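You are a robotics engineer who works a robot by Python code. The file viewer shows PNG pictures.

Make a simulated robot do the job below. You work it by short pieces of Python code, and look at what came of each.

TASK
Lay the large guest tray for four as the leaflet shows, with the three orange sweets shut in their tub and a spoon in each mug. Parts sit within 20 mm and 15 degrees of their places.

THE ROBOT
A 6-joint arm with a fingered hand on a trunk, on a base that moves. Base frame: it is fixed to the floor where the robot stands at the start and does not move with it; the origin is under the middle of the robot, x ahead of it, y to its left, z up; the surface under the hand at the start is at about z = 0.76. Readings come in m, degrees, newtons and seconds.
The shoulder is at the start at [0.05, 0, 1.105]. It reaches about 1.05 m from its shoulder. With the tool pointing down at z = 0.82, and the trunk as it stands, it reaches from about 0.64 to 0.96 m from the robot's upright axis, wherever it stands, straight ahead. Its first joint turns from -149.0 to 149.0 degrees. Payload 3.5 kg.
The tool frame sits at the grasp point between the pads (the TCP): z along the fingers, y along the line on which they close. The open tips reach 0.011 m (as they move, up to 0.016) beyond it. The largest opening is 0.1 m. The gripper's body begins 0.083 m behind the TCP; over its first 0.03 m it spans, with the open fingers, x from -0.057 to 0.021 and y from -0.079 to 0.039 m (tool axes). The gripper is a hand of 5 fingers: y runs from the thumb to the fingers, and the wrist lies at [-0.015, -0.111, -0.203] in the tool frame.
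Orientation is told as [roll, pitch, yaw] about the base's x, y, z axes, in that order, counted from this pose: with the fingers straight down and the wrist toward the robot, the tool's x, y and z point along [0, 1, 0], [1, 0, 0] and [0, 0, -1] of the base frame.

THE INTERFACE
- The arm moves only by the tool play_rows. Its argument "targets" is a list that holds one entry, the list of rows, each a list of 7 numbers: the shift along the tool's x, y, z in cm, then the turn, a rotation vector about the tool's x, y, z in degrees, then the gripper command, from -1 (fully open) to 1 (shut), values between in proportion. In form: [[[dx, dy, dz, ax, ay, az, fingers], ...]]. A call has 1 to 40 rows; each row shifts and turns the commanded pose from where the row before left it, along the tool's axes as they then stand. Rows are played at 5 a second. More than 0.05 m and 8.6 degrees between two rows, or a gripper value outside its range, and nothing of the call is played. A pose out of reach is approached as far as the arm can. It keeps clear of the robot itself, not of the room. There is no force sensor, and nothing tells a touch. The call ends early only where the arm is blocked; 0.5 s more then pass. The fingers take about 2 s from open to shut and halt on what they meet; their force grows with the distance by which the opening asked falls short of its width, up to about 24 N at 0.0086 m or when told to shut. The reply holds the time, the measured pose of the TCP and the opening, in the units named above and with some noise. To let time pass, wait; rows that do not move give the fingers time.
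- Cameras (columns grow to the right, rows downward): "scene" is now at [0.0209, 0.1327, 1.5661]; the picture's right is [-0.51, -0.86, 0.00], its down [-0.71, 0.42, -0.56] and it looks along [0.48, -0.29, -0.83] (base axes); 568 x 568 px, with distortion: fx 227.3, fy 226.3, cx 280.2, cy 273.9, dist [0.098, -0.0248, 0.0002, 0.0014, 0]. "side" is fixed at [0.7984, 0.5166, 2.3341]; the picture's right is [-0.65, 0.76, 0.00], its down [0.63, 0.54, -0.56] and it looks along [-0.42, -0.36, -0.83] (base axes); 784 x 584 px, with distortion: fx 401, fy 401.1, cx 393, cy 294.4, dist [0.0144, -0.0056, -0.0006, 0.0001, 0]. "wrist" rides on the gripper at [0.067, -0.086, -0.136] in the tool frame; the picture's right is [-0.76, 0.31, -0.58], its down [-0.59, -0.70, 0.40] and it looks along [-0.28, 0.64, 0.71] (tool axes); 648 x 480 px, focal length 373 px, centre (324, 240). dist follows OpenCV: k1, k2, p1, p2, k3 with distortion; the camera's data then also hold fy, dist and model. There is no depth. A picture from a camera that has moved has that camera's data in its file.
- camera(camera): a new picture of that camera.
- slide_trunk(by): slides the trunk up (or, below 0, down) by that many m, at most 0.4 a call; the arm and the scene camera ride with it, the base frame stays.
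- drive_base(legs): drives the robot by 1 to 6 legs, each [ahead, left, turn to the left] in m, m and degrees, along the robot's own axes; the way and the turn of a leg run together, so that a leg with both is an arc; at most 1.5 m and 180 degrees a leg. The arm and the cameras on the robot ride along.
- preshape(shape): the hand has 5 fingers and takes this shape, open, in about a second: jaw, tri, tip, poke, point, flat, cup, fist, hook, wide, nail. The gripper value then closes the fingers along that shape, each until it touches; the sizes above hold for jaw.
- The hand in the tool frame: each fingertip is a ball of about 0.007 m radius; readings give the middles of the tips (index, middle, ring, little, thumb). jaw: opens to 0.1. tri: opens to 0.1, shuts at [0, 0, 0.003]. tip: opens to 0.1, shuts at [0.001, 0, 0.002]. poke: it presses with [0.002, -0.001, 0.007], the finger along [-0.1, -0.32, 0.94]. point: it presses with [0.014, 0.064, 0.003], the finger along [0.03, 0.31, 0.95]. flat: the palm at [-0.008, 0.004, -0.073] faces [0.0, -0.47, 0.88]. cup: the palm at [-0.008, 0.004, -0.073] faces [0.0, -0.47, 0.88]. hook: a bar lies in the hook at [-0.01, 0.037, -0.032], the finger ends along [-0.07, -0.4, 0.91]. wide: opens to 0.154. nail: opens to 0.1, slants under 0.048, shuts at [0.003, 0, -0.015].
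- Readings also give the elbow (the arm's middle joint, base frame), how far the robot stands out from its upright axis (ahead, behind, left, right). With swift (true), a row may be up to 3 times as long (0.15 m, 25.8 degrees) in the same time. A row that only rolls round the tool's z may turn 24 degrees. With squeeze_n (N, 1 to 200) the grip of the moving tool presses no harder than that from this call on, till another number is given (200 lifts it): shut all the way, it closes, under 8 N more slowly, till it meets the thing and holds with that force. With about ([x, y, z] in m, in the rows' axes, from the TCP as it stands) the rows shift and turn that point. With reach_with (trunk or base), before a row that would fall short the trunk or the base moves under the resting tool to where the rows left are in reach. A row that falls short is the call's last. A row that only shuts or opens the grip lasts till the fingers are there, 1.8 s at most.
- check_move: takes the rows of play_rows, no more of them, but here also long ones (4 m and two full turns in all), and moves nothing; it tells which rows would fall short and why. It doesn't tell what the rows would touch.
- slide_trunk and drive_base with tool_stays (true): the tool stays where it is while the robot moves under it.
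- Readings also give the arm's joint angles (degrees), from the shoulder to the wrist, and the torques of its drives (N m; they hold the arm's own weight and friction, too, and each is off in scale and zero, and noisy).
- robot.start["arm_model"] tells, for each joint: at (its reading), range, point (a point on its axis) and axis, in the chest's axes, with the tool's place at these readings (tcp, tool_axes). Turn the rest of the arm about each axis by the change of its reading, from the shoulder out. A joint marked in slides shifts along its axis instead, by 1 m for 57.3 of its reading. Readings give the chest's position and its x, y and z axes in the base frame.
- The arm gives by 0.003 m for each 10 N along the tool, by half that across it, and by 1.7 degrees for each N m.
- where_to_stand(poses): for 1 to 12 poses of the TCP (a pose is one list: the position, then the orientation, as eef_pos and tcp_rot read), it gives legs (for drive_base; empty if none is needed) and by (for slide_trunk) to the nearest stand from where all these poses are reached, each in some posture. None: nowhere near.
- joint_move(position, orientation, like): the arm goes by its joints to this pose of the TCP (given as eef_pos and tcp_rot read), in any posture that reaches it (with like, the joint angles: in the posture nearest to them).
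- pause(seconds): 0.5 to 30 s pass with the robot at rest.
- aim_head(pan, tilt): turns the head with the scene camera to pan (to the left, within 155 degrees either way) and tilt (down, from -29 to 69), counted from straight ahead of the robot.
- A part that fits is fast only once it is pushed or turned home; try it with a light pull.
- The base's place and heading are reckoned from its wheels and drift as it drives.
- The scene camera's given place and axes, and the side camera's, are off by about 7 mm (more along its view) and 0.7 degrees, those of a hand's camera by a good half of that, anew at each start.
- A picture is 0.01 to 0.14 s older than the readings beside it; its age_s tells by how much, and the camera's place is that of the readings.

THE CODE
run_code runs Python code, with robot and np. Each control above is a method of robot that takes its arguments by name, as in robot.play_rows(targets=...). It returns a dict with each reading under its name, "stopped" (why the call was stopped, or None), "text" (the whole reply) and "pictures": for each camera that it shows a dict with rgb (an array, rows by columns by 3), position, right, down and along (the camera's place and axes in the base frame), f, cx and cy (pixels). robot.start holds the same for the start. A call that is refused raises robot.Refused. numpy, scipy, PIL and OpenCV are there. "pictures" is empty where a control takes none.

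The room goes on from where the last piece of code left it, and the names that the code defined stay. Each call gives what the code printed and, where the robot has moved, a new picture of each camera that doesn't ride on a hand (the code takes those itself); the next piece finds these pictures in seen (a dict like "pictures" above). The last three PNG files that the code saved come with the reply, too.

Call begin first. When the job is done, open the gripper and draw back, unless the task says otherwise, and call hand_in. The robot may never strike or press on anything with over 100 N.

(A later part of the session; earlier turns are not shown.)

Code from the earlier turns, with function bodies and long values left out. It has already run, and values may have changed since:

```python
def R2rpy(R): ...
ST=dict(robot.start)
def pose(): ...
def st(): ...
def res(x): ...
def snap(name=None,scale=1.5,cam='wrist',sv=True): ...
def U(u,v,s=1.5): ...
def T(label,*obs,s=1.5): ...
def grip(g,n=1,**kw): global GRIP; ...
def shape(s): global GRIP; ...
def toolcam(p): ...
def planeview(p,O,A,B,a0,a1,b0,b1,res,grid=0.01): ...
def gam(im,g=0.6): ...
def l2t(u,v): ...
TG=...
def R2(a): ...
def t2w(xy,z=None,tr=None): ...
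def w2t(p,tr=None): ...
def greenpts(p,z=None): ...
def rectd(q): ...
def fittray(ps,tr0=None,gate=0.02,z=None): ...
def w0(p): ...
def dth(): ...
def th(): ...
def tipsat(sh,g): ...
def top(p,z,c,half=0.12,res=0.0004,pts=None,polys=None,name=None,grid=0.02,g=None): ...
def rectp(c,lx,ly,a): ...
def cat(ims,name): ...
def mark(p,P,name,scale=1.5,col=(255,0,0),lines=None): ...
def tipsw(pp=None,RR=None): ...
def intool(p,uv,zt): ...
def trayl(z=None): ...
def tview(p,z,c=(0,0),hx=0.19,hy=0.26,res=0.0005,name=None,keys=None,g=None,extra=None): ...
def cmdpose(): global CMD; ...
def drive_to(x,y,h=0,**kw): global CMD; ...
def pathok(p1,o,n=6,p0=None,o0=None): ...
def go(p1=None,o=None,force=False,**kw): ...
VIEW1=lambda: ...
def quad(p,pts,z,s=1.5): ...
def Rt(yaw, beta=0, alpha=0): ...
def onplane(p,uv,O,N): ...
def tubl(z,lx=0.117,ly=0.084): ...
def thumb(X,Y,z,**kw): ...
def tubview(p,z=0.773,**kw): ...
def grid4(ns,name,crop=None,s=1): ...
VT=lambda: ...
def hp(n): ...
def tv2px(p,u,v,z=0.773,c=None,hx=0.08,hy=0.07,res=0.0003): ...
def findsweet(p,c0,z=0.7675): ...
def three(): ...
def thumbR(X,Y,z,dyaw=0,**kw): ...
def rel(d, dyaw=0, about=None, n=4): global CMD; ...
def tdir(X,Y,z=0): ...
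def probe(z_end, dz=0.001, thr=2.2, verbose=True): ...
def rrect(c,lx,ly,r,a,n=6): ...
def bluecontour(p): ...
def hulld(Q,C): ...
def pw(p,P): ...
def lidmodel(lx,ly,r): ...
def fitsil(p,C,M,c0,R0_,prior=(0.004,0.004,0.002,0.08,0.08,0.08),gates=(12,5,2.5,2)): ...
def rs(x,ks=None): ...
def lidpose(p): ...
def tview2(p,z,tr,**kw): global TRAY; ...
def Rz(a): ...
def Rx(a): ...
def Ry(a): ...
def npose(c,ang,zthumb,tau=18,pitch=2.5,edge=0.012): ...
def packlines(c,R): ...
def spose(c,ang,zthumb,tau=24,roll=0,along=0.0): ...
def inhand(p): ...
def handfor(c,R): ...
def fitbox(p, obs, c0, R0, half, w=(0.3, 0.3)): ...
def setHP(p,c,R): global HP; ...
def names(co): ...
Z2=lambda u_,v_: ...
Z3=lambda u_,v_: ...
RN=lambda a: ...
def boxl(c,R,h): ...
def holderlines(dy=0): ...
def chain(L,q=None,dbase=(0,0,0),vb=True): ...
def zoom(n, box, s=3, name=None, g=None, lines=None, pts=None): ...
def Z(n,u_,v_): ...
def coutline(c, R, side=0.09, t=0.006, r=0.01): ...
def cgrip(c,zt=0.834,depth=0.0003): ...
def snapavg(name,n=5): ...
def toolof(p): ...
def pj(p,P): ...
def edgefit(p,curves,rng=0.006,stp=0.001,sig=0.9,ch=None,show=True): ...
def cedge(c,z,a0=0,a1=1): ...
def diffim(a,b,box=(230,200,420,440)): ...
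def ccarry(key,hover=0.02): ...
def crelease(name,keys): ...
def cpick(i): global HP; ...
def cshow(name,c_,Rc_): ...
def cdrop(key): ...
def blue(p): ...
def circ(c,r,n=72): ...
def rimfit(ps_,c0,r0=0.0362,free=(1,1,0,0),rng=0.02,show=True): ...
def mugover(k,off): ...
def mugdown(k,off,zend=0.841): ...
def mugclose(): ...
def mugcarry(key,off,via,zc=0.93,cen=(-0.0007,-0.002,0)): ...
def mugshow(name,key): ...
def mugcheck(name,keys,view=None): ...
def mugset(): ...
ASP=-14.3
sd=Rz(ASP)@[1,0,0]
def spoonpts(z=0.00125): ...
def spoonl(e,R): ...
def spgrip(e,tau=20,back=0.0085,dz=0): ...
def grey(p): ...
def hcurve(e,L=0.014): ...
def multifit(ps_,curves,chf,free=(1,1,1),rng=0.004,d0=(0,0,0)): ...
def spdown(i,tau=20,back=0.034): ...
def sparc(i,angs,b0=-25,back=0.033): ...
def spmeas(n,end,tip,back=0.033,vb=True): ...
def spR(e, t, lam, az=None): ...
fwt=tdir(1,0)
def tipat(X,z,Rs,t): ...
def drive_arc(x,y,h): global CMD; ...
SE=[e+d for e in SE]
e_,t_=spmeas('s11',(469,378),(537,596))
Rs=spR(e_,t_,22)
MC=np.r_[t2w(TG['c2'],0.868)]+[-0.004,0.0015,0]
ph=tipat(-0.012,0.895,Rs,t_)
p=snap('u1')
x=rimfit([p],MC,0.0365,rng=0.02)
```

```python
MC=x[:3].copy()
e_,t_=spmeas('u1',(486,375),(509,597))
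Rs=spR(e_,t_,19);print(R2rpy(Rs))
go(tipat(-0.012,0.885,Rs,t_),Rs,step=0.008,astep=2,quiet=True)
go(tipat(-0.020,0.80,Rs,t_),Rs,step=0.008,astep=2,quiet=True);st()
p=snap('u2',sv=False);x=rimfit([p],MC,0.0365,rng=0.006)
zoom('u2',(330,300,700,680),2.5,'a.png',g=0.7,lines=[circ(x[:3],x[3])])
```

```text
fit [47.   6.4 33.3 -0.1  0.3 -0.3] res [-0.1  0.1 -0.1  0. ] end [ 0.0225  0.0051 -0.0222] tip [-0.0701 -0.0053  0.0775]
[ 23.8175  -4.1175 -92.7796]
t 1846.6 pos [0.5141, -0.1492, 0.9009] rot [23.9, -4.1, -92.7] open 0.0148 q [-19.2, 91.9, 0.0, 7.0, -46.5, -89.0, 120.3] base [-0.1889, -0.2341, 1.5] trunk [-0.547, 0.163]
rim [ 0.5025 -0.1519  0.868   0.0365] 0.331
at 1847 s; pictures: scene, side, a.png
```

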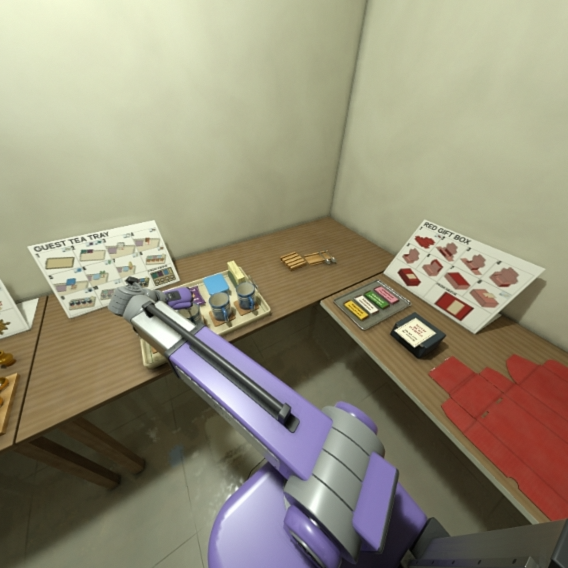

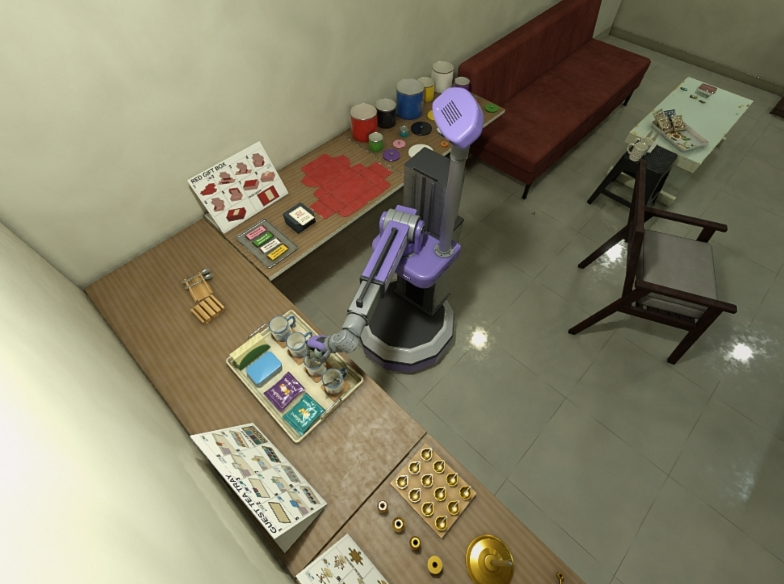

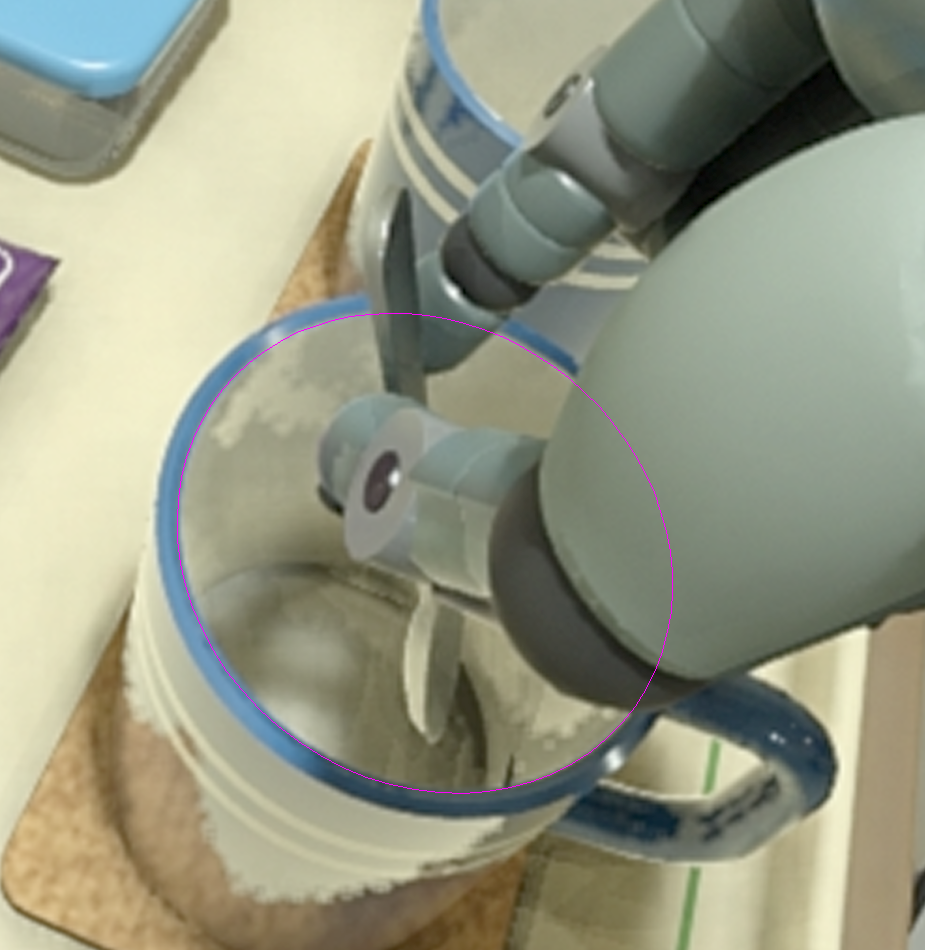

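```python
MC=x[:3].copy()
e_,t_=spmeas('u2',(489,375),(503,597))
Rs=spR(e_,t_,19);print(R2rpy(Rs))
go(tipat(-0.024,0.782,Rs,t_),Rs,step=0.005,astep=2,quiet=True);st()
zz=probe(tipat(-0.024,0.7755,Rs,t_)[2],0.001,1.0)
p=snap('u3',sv=False);zoom('u3',(330,300,700,680),2.5,'a.png',g=0.7)
print(((tipsw()[[0,4]]-MC)@Rz(th())).round(4))
```

```text
fit [48.3  7.2 33.3 -0.1  0.3 -0.3] res [-0.1  0.1 -0.1  0. ] end [ 0.0219  0.0053 -0.0227] tip [-0.0682 -0.006   0.0792]
[ 22.3904  -4.506  -92.6451]
t 1848.2 pos [0.5099, -0.149, 0.8817] rot [22.4, -4.5, -92.6] open 0.0148 q [-19.3, 90.3, 0.0, 7.0, -46.4, -89.0, 120.4] base [-0.1889, -0.2341, 1.5] trunk [-0.547, 0.163]
0.8805 0.8804 15.31 | 0.8795 0.8791 15.61 | 0.8785 0.8772 15.55 | 0.8775 0.8766 15.65 | 0.8765 0.8763 15.3 | 0.8755 0.8739 15.4 | 0.8745 0.8733 14.77 | 
[[ 0.0103 -0.0108  0.0033]
 [ 0.0091  0.0097  0.0031]]
at 1855 s; pictures: scene, side, a.png
```

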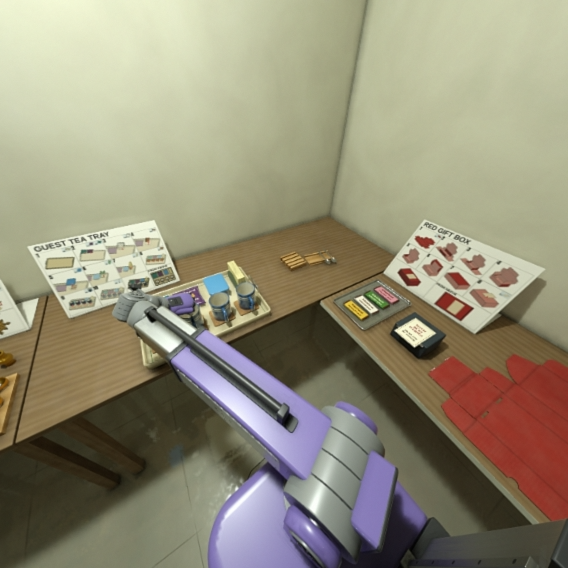

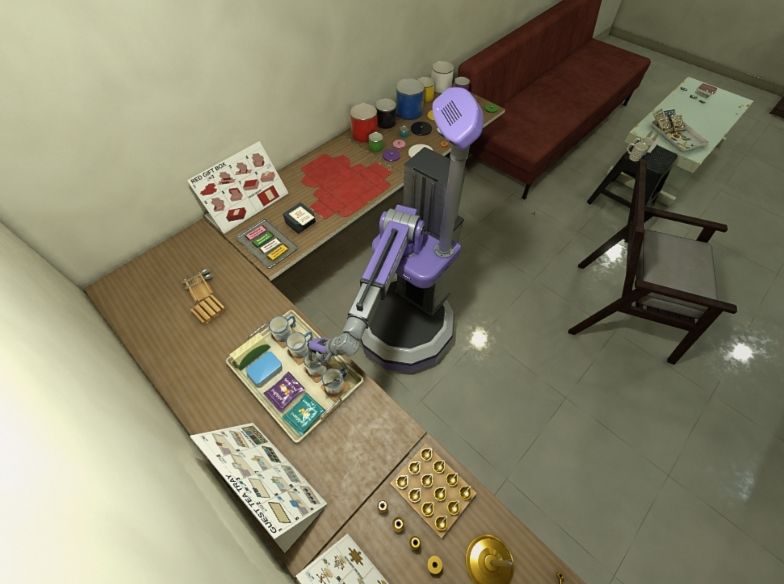

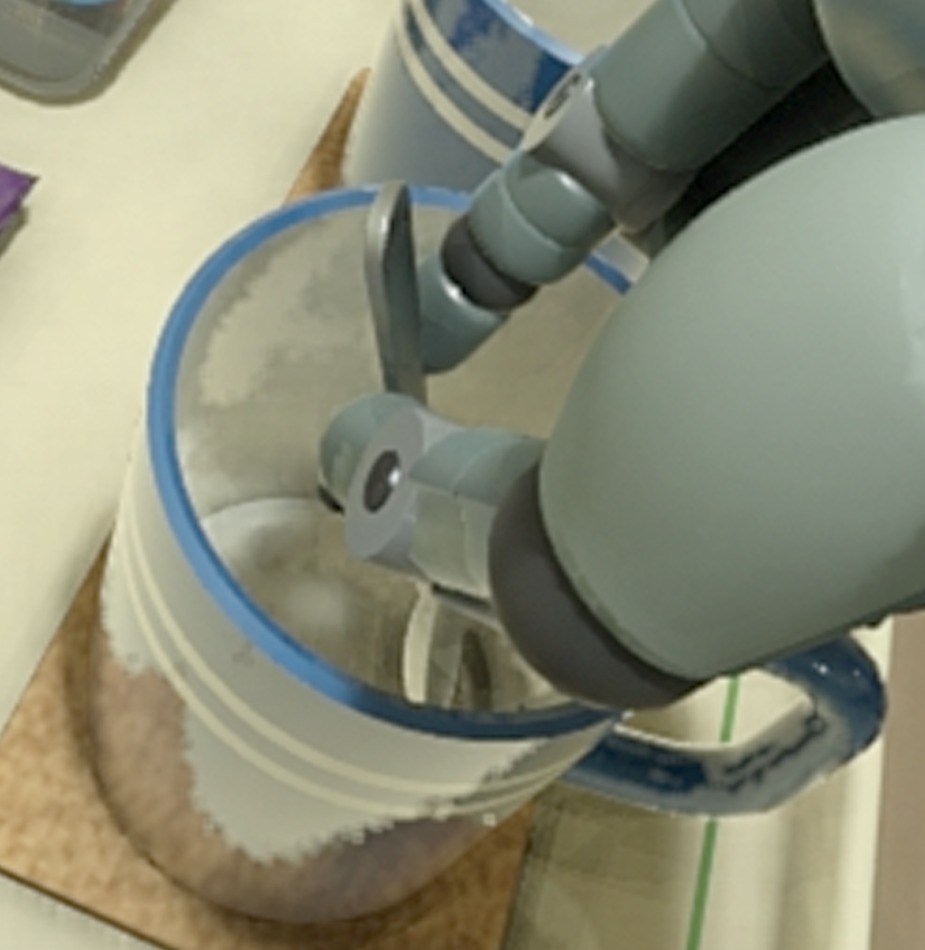

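```python
rel(fwt*0.009+[0,0,-0.0033],n=5);print(ST['joint torques'])
snap('u4',sv=False);zoom('u4',(330,300,700,680),2,'a.png',g=0.7)
grip(0.78,n=4,squeeze_n=200);st()
snap('u5',sv=False);zoom('u5',(330,300,700,680),2,'b.png',g=0.7)
```

```text
[-0.46, 15.36, 0.01, -0.14, -1.13, -0.03, -0.02]
t 1858.6 pos [0.5198, -0.1516, 0.8709] rot [22.5, -4.5, -92.6] open 0.0077 q [-18.9, 89.2, 0.0, 7.5, -46.4, -88.0, 120.9] base [-0.1889, -0.2341, 1.5] trunk [-0.547, 0.163]
at 1859 s; pictures: scene, side, a.png, b.png
```

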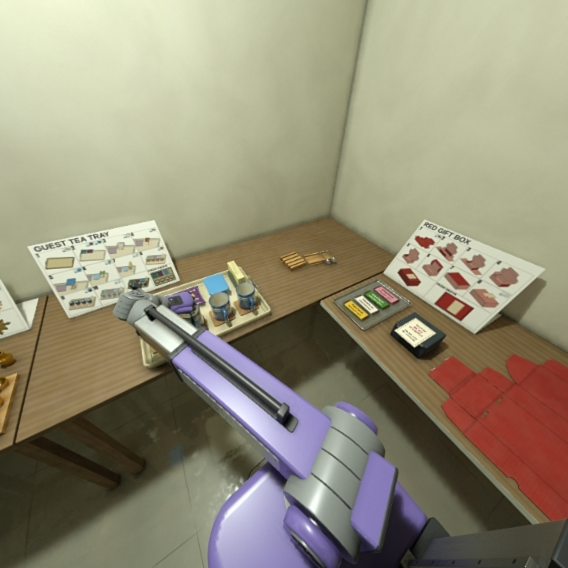

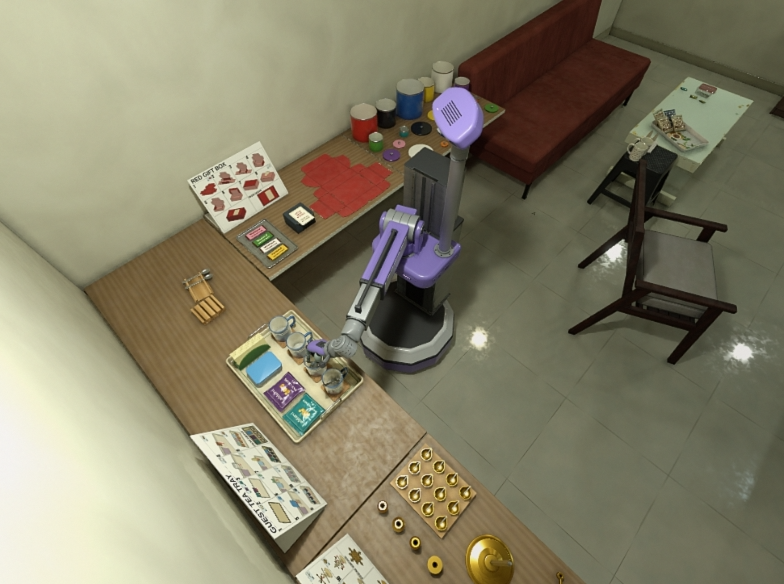

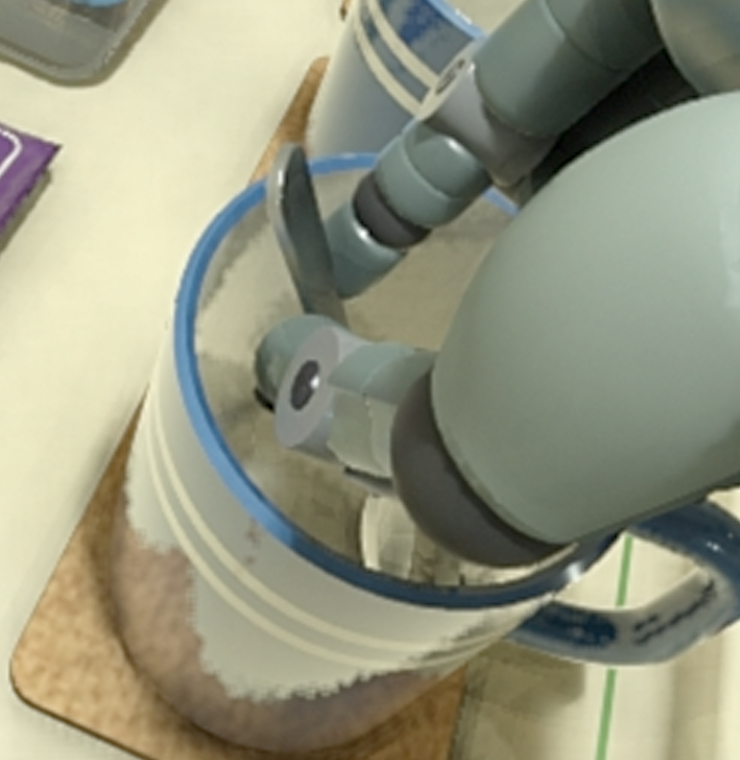

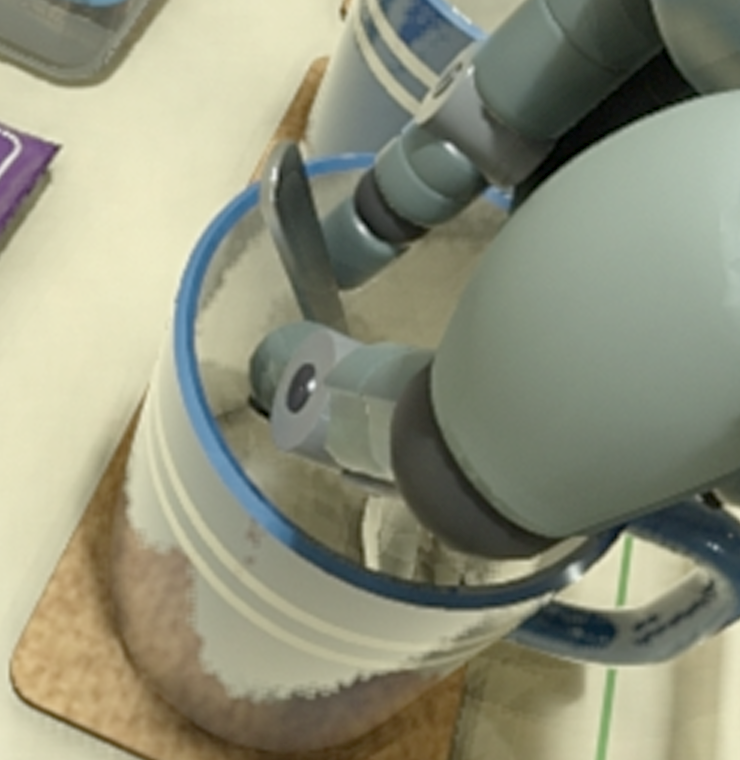

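```python
grip(0.66,n=4);st()
snap('u5',sv=False);zoom('u5',(330,300,700,680),2,'b.png',g=0.7)
```

```text
t 1860.4 pos [0.5198, -0.1516, 0.8709] rot [22.5, -4.5, -92.6] open 0.0226 q [-18.9, 89.2, 0.0, 7.5, -46.4, -88.0, 120.9] base [-0.1889, -0.2341, 1.5] trunk [-0.547, 0.163]
at 1860 s; pictures: scene, side, b.png
```

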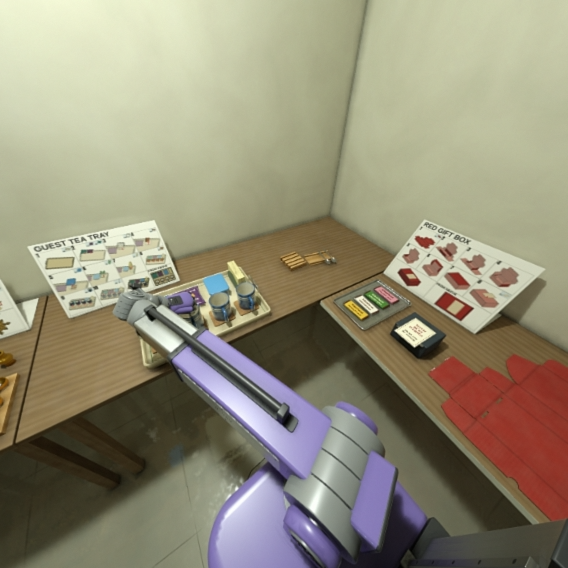

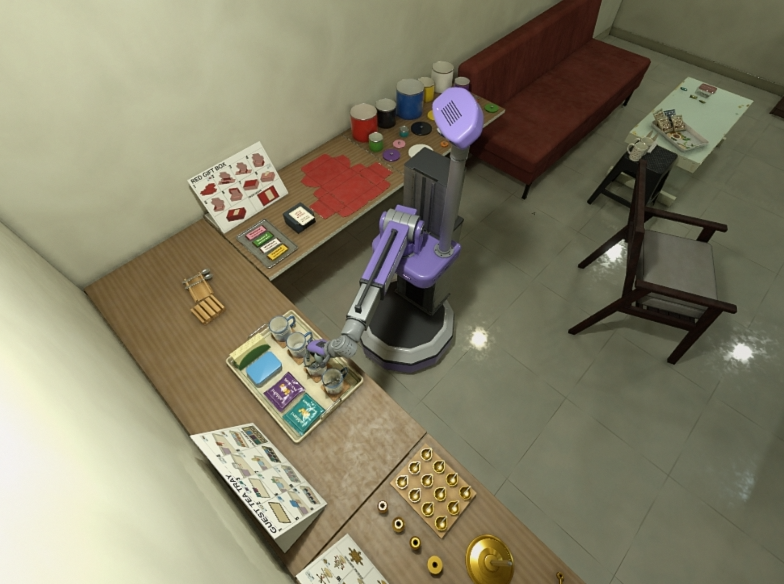

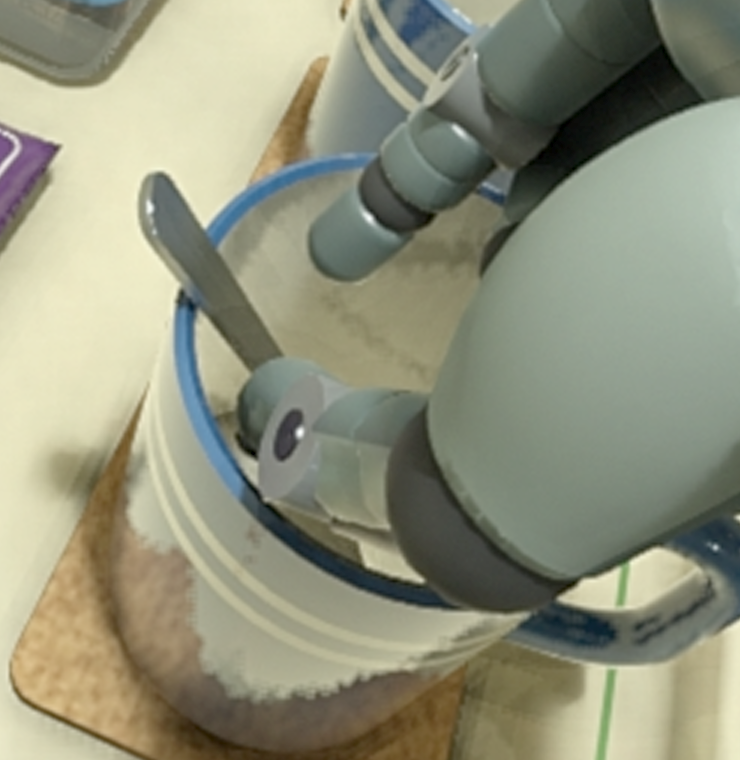

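```python
rel(-fwt*0.008+[0,0,0.02],n=4);rel(-fwt*0.005+[0,0,0.07],n=6)
snap('u6')
p_,_=pose();go(np.r_[p_[:2],1.0],quiet=True)
go([0.52,-0.55,1.0],Rt(-100,15),quiet=True)
drive_arc(0.02,-0.295,-20)
pg,Rg=spgrip(SE[2],25,0.034)
print(chain([(pg+[0,0,0.10],Rg),(pg,Rg)],vb=True))
grip(0.58)
go(pg+[0,0,0.10],Rg,quiet=True);go(pg+[0,0,0.045],Rg,quiet=True)
p=snap('s7',sv=False)
d=multifit([p],[hcurve(e) for e in SE[2:]],grey,free=(1,1,0),rng=0.01)
zoom('s7',(280,240,700,630),2,'a.png',g=0.7,lines=[hcurve(e+d) for e in SE[2:]])
```

```text
t 1869.8 pos [ 0.5218 -0.55    0.9973] err [ 1.8  0.  -2.7] 0.3 rot [14.9, 0.3, -100.1] open 0.0226 q [19.1, 102.1, 0.0, 10.2, -34.6, -83.4, 85.7]
None
t 1872.2 pos [0.5674, -0.8536, 0.9965] rot [14.9, 0.3, -121.9] open 0.0226 q [19.1, 102.1, 0.0, 10.2, -34.6, -83.4, 85.6] base [0.0247, -0.2978, -20.5] trunk [-0.547, 0.163]
[ 0.588 -0.917  0.881] [ 19.  91.   0.  18. -44. -94.  54.] err 0.0 min|q6| 999 wrist [ 0.685 -0.827  1.071] cam [ 0.727 -0.858  0.975]
[ 0.588 -0.917  0.781] [ 19.  84.   0.  18. -44. -88.  59.] err 0.0 min|q6| 88 wrist [ 0.685 -0.827  0.971] cam [ 0.727 -0.858  0.875]
9.099346039978781e-09
fit mm [-1.1 -2.4  0. ] 0.1032
at 1880 s; pictures: scene, side, u6.png, a.png
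```

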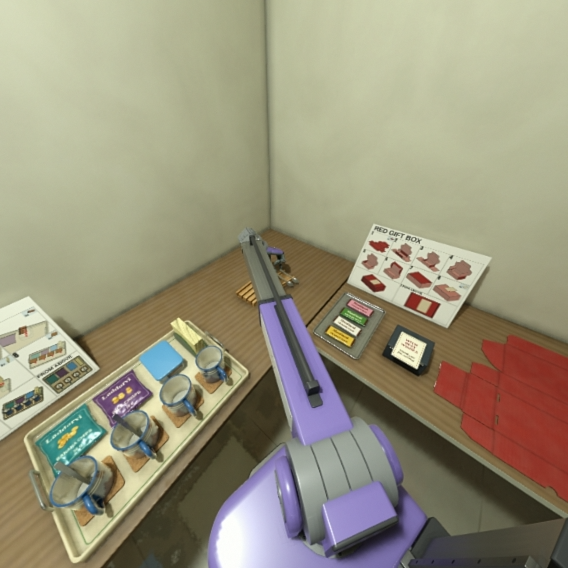

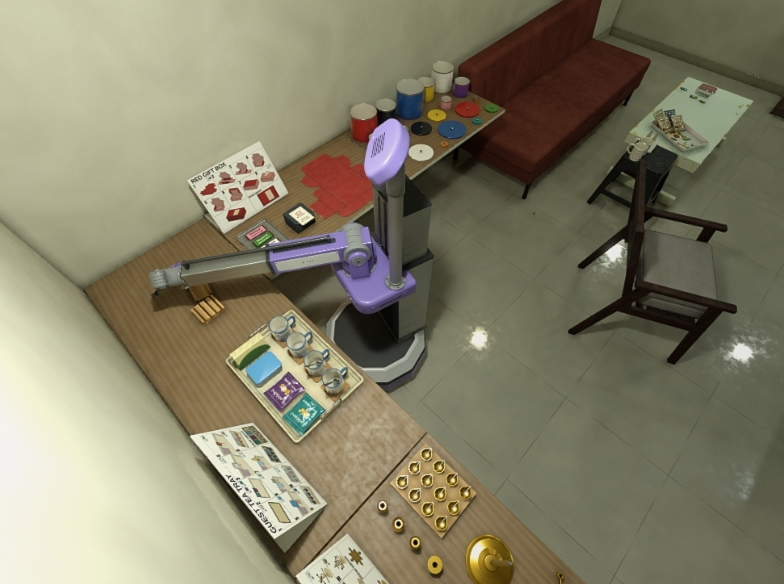

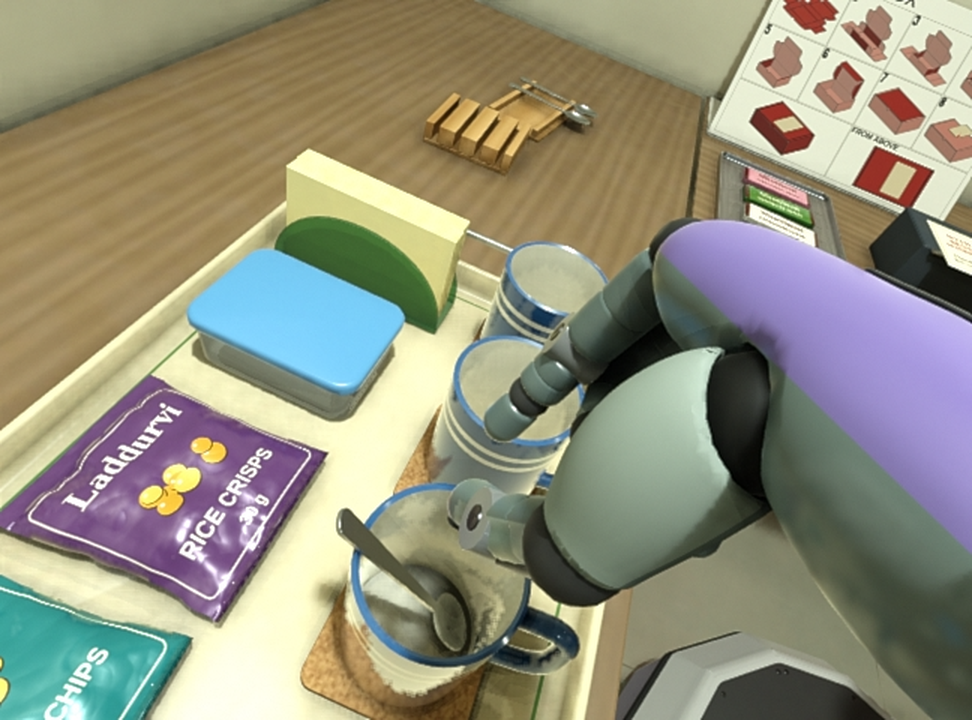

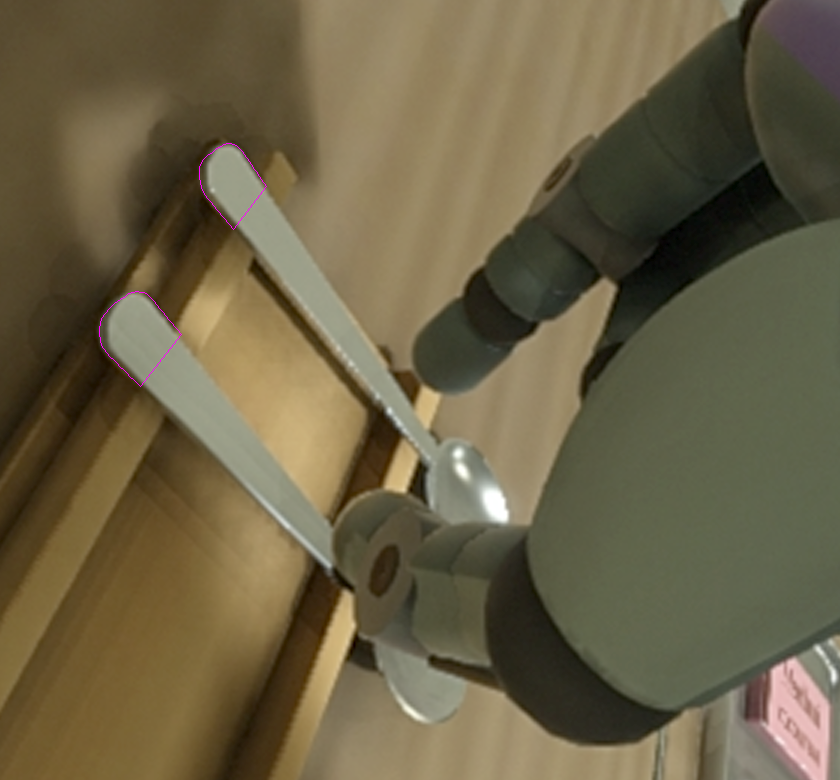

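```python
SE=[e+d for e in SE]
d,tp,tR=spdown(2,25);st()
```

```text
t 1887.1 pos [ 0.5849 -0.9194  0.7807] err [-1.8 -0.4  0.1] 0.1 rot [-25.0, 0.1, -104.3] open 0.0277 q [19.6, 84.3, 0.0, 18.5, -43.5, -88.3, 58.7]
[-0.78, 20.44, 0.27, -2.73, -1.15, -0.07, -0.06] [-0.63, 19.73, 0.2, -3.45, -1.08, -0.04, -0.01]
fit mm [0.7 0.5 0. ] 0.0881
tips rel. handle end [[-0.034  -0.0211 -0.0016]
 [-0.0347  0.015  -0.001 ]] [[-0.0352 -0.0197  0.    ]
 [-0.036   0.0164  0.0006]]
t 1887.1 pos [0.5849, -0.9194, 0.7807] rot [-25.0, 0.1, -104.3] open 0.0277 q [19.6, 84.3, 0.0, 18.5, -43.5, -88.3, 58.7] base [0.0245, -0.2977, -20.5] trunk [-0.547, 0.163]
at 1888 s; pictures: scene, side, a.png
```

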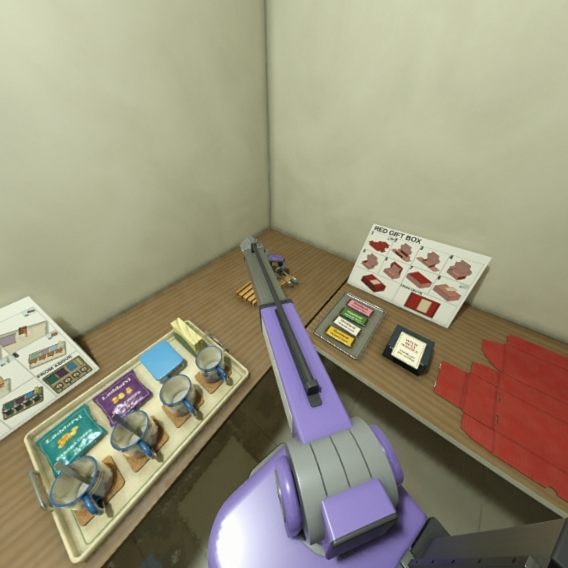

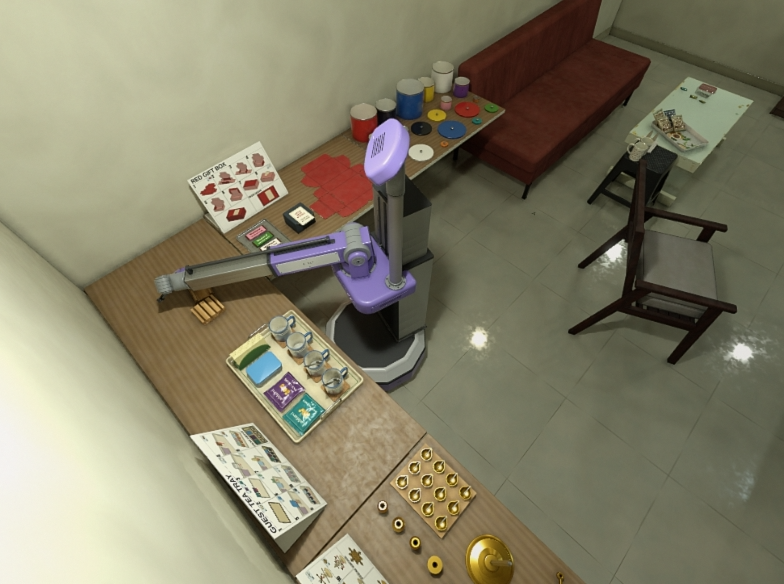

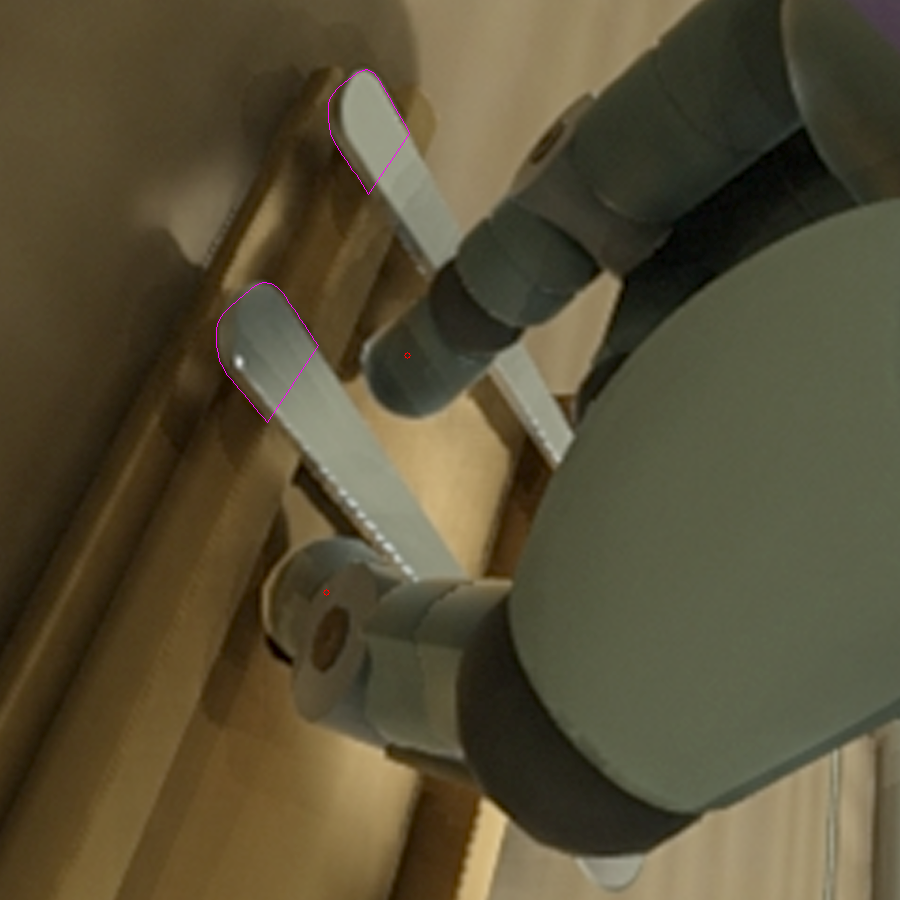

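```python
rel(Rz(ASP)@[0,0.0018,0],n=2)
grip(1,n=5,squeeze_n=6);st()
snap('s9',sv=False);zoom('s9',(340,270,700,630),2,'a.png',g=0.7)
rel([0,0,0.008],n=4);st()
snap('s10',sv=False);zoom('s10',(340,270,700,630),2,'b.png',g=0.7)
```

```text
t 1895.1 pos [0.5883, -0.9185, 0.7804] rot [-25.0, 0.1, -104.3] open 0.0133 q [19.5, 84.2, 0.0, 18.5, -43.5, -88.3, 58.8] base [0.0245, -0.2977, -20.5] trunk [-0.547, 0.163]
t 1896.7 pos [0.5858, -0.918, 0.7882] rot [-25.1, 0.1, -104.3] open 0.0133 q [19.5, 84.8, 0.0, 18.4, -43.5, -88.7, 58.4] base [0.0245, -0.2977, -20.5] trunk [-0.547, 0.163]
at 1897 s; pictures: scene, side, a.png, b.png
```

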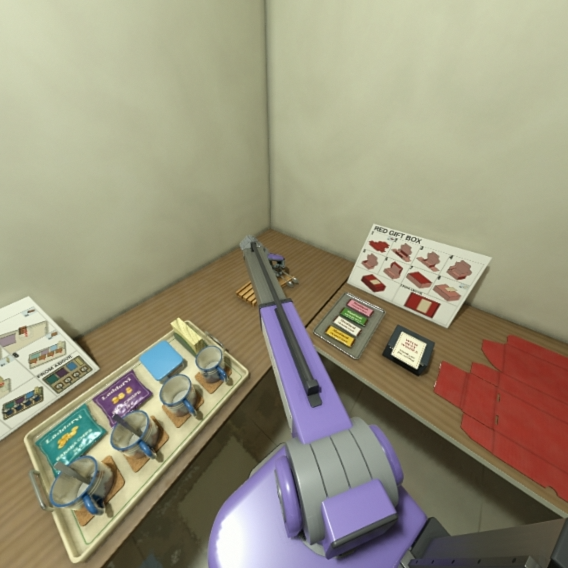

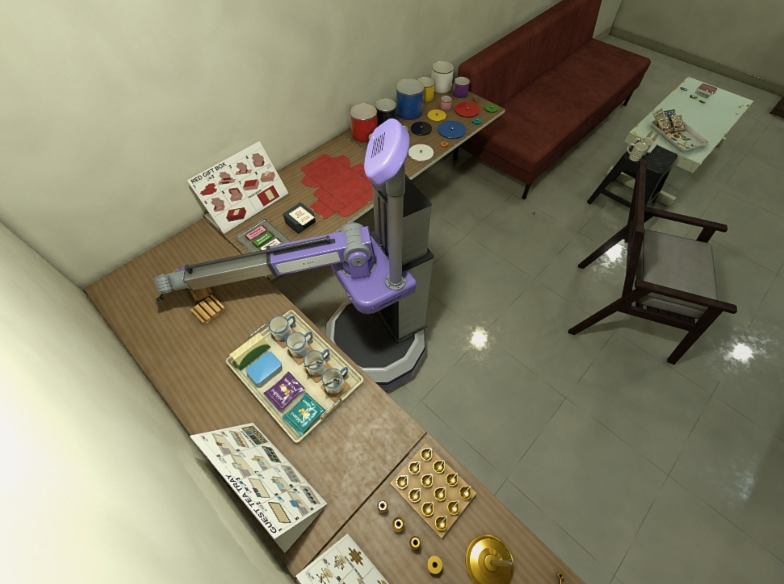

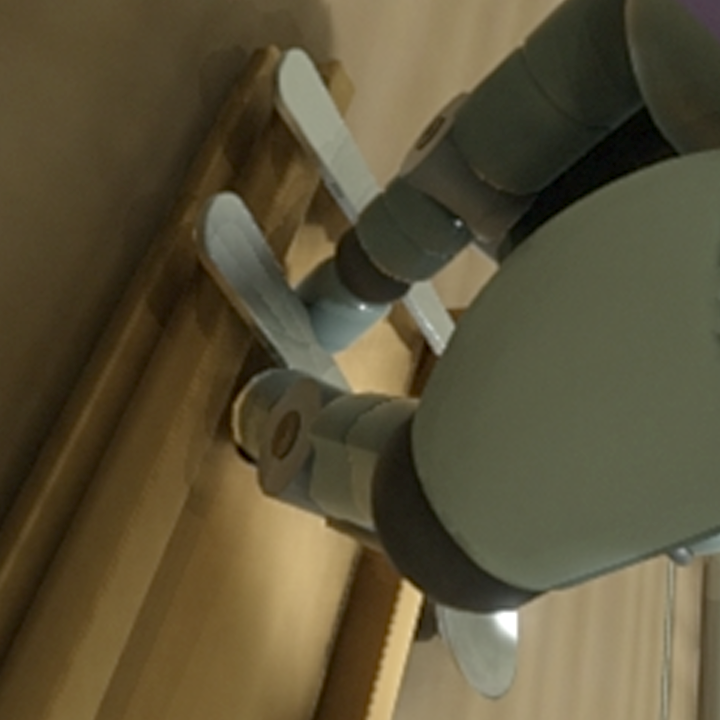

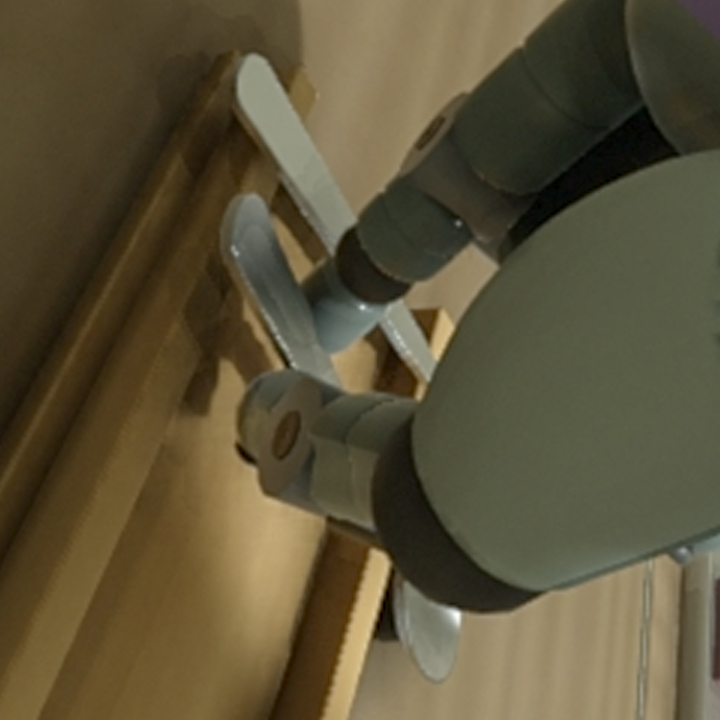

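```python
tip=sparc(2,[21,35,50]);st()
snap('s10',sv=False);zoom('s10',(340,270,700,680),2,'a.png',g=0.7)
go(np.r_[(tip+sd*0.045)[:2],0.89],Rt(ASP-90,25),step=0.008,astep=3,quiet=True);st()
go(np.r_[(tip+sd*0.04)[:2]+[0,0.03],0.935],Rt(ASP-90,30),step=0.012,astep=3,quiet=True);st()
snap('s11',sv=False);zoom('s11',(340,270,700,680),2,'b.png',g=0.7)
```

```text
t 1901.9 pos [0.5551, -0.9088, 0.8437] rot [-0.6, 0.1, -104.5] open 0.0068 q [23.7, 89.7, 0.0, 12.3, -33.3, -72.8, 65.5] base [0.0245, -0.2977, -20.5] trunk [-0.547, 0.163]
t 1904.6 pos [0.5327, -0.9058, 0.8905] rot [25.3, -0.1, -104.4] open 0.0068 q [28.9, 91.5, 0.0, 7.0, -22.1, -52.7, 70.9] base [0.0245, -0.2977, -20.5] trunk [-0.547, 0.163]
t 1906.5 pos [0.5293, -0.8723, 0.9356] rot [30.1, 0.0, -104.4] open 0.0069 q [28.0, 95.3, 0.0, 4.9, -20.0, -53.0, 72.2] base [0.0245, -0.2977, -20.5] trunk [-0.547, 0.163]
at 1907 s; pictures: scene, side, a.png, b.png
```

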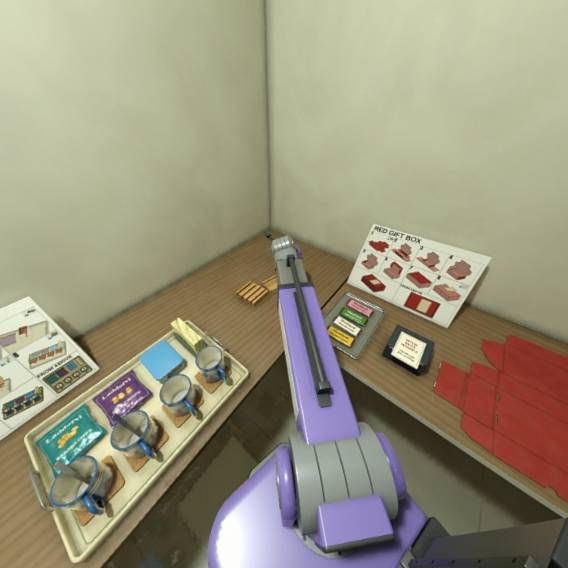

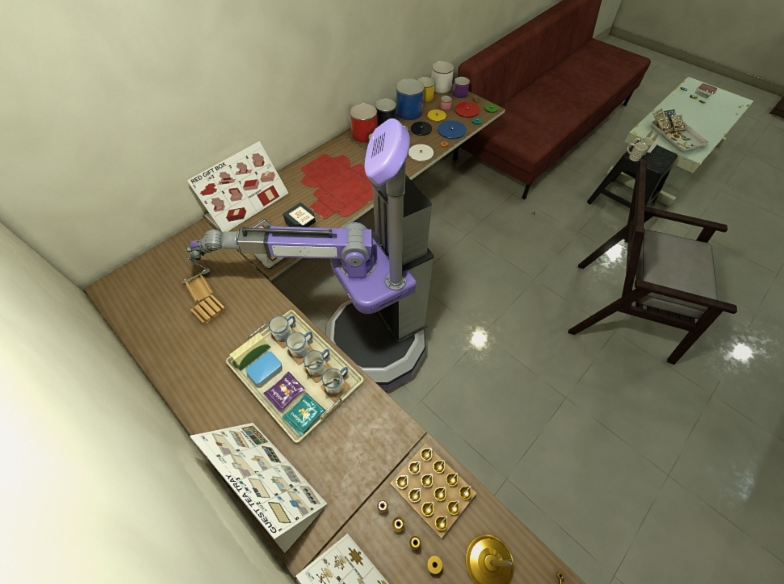

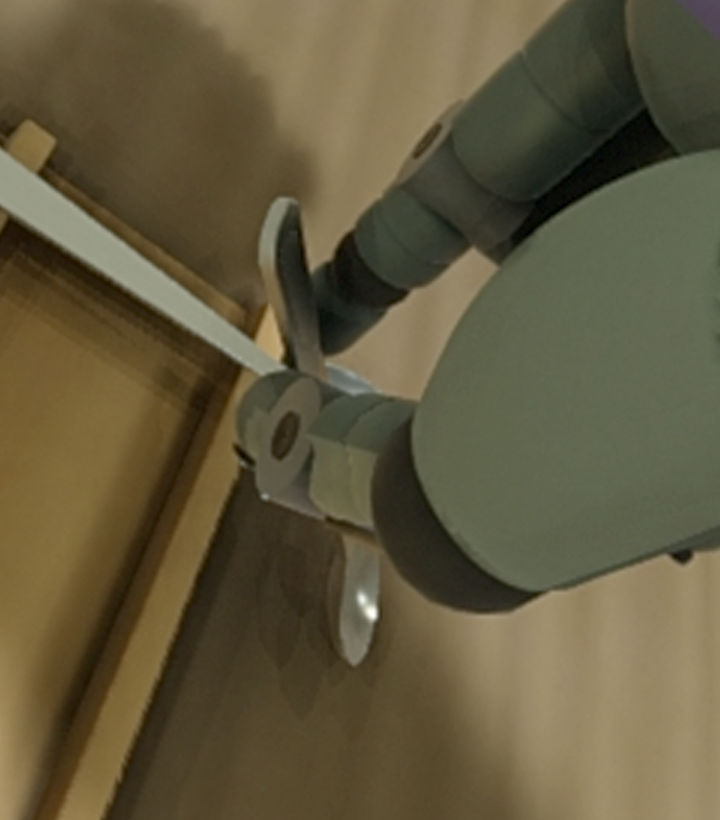

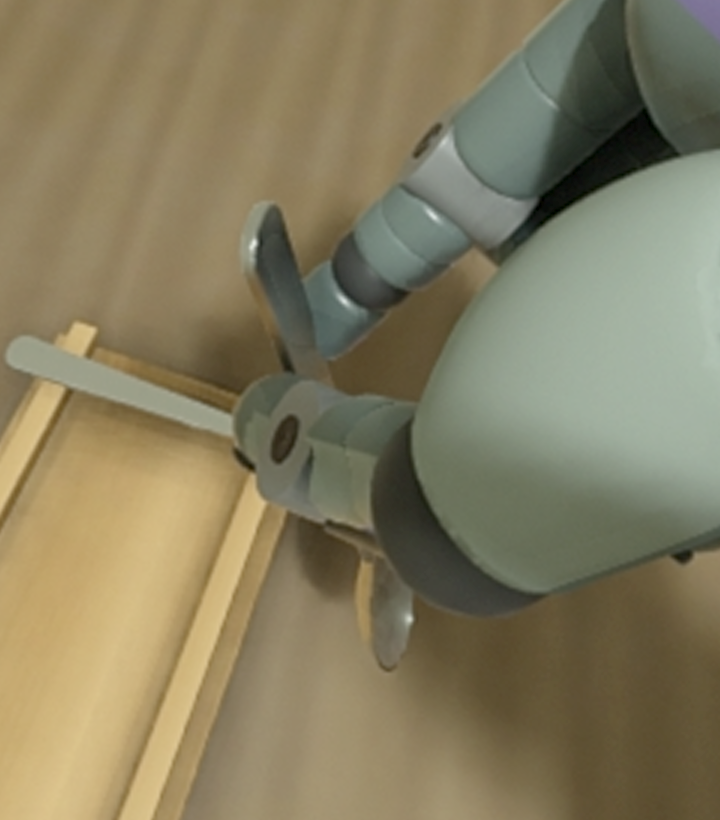

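```python
drive_arc(-0.185,-0.235,0)
snap('s11',sv=False);zoom('s11',(340,270,700,680),2,'b.png',g=0.7)
e_,t_=spmeas('s11',(472,376),(530,598))
Rs=spR(e_,t_,22);print(R2rpy(Rs))
MC=np.r_[t2w(TG['c3'],0.868)]+[-0.004,0.004,0];print(MC)
ph=tipat(-0.012,0.895,Rs,t_);print(ph)
print(chain([(np.array([0.50,-0.55,1.0]),Rs),(np.r_[ph[:2],1.0],Rs),(ph,Rs),(tipat(-0.026,0.776,Rs,t_),Rs)],vb=True))
```

```text
None
t 1908.8 pos [0.4847, -0.593, 0.9358] rot [30.1, 0.1, -83.7] open 0.0069 q [28.0, 95.3, 0.0, 4.9, -20.0, -53.0, 72.2] base [-0.1912, -0.2326, 0.1] trunk [-0.547, 0.163]
fit [41.6  4.1 32.9 -0.6  0.4 -0.6] res [-0.3  0.1 -0.1  0. ] end [ 0.0252  0.004  -0.0194] tip [-0.0766 -0.0032  0.0712]
[ 26.2833  -2.8232 -93.0584]
[ 0.4934 -0.2645  0.868 ]
[ 0.5186 -0.264   0.9928]
[ 0.5  -0.55  1.  ] [ 20. 102.   0.   6. -33. -68.  85.] err 0.0 min|q6| 999 wrist [ 0.403 -0.425  1.17 ] cam [ 0.507 -0.451  1.148]
[ 0.519 -0.264  1.   ] [ -9. 102.   0.   6. -44. -86. 107.] err 0.0 min|q6| 70 wrist [ 0.422 -0.139  1.17 ] cam [ 0.526 -0.165  1.148]
[ 0.519 -0.264  0.993] [ -9. 101.   0.   6. -44. -86. 108.] err 0.0 min|q6| 86 wrist [ 0.422 -0.139  1.162] cam [ 0.526 -0.165  1.141]
[ 0.505 -0.263  0.874] [ -9.  89.   0.   4. -46. -78. 117.] err 0.0 min|q6| 78 wrist [ 0.408 -0.138  1.043] cam [ 0.512 -0.164  1.022]
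4.091334440509406e-14
at 1909 s; pictures: scene, side, b.png
```

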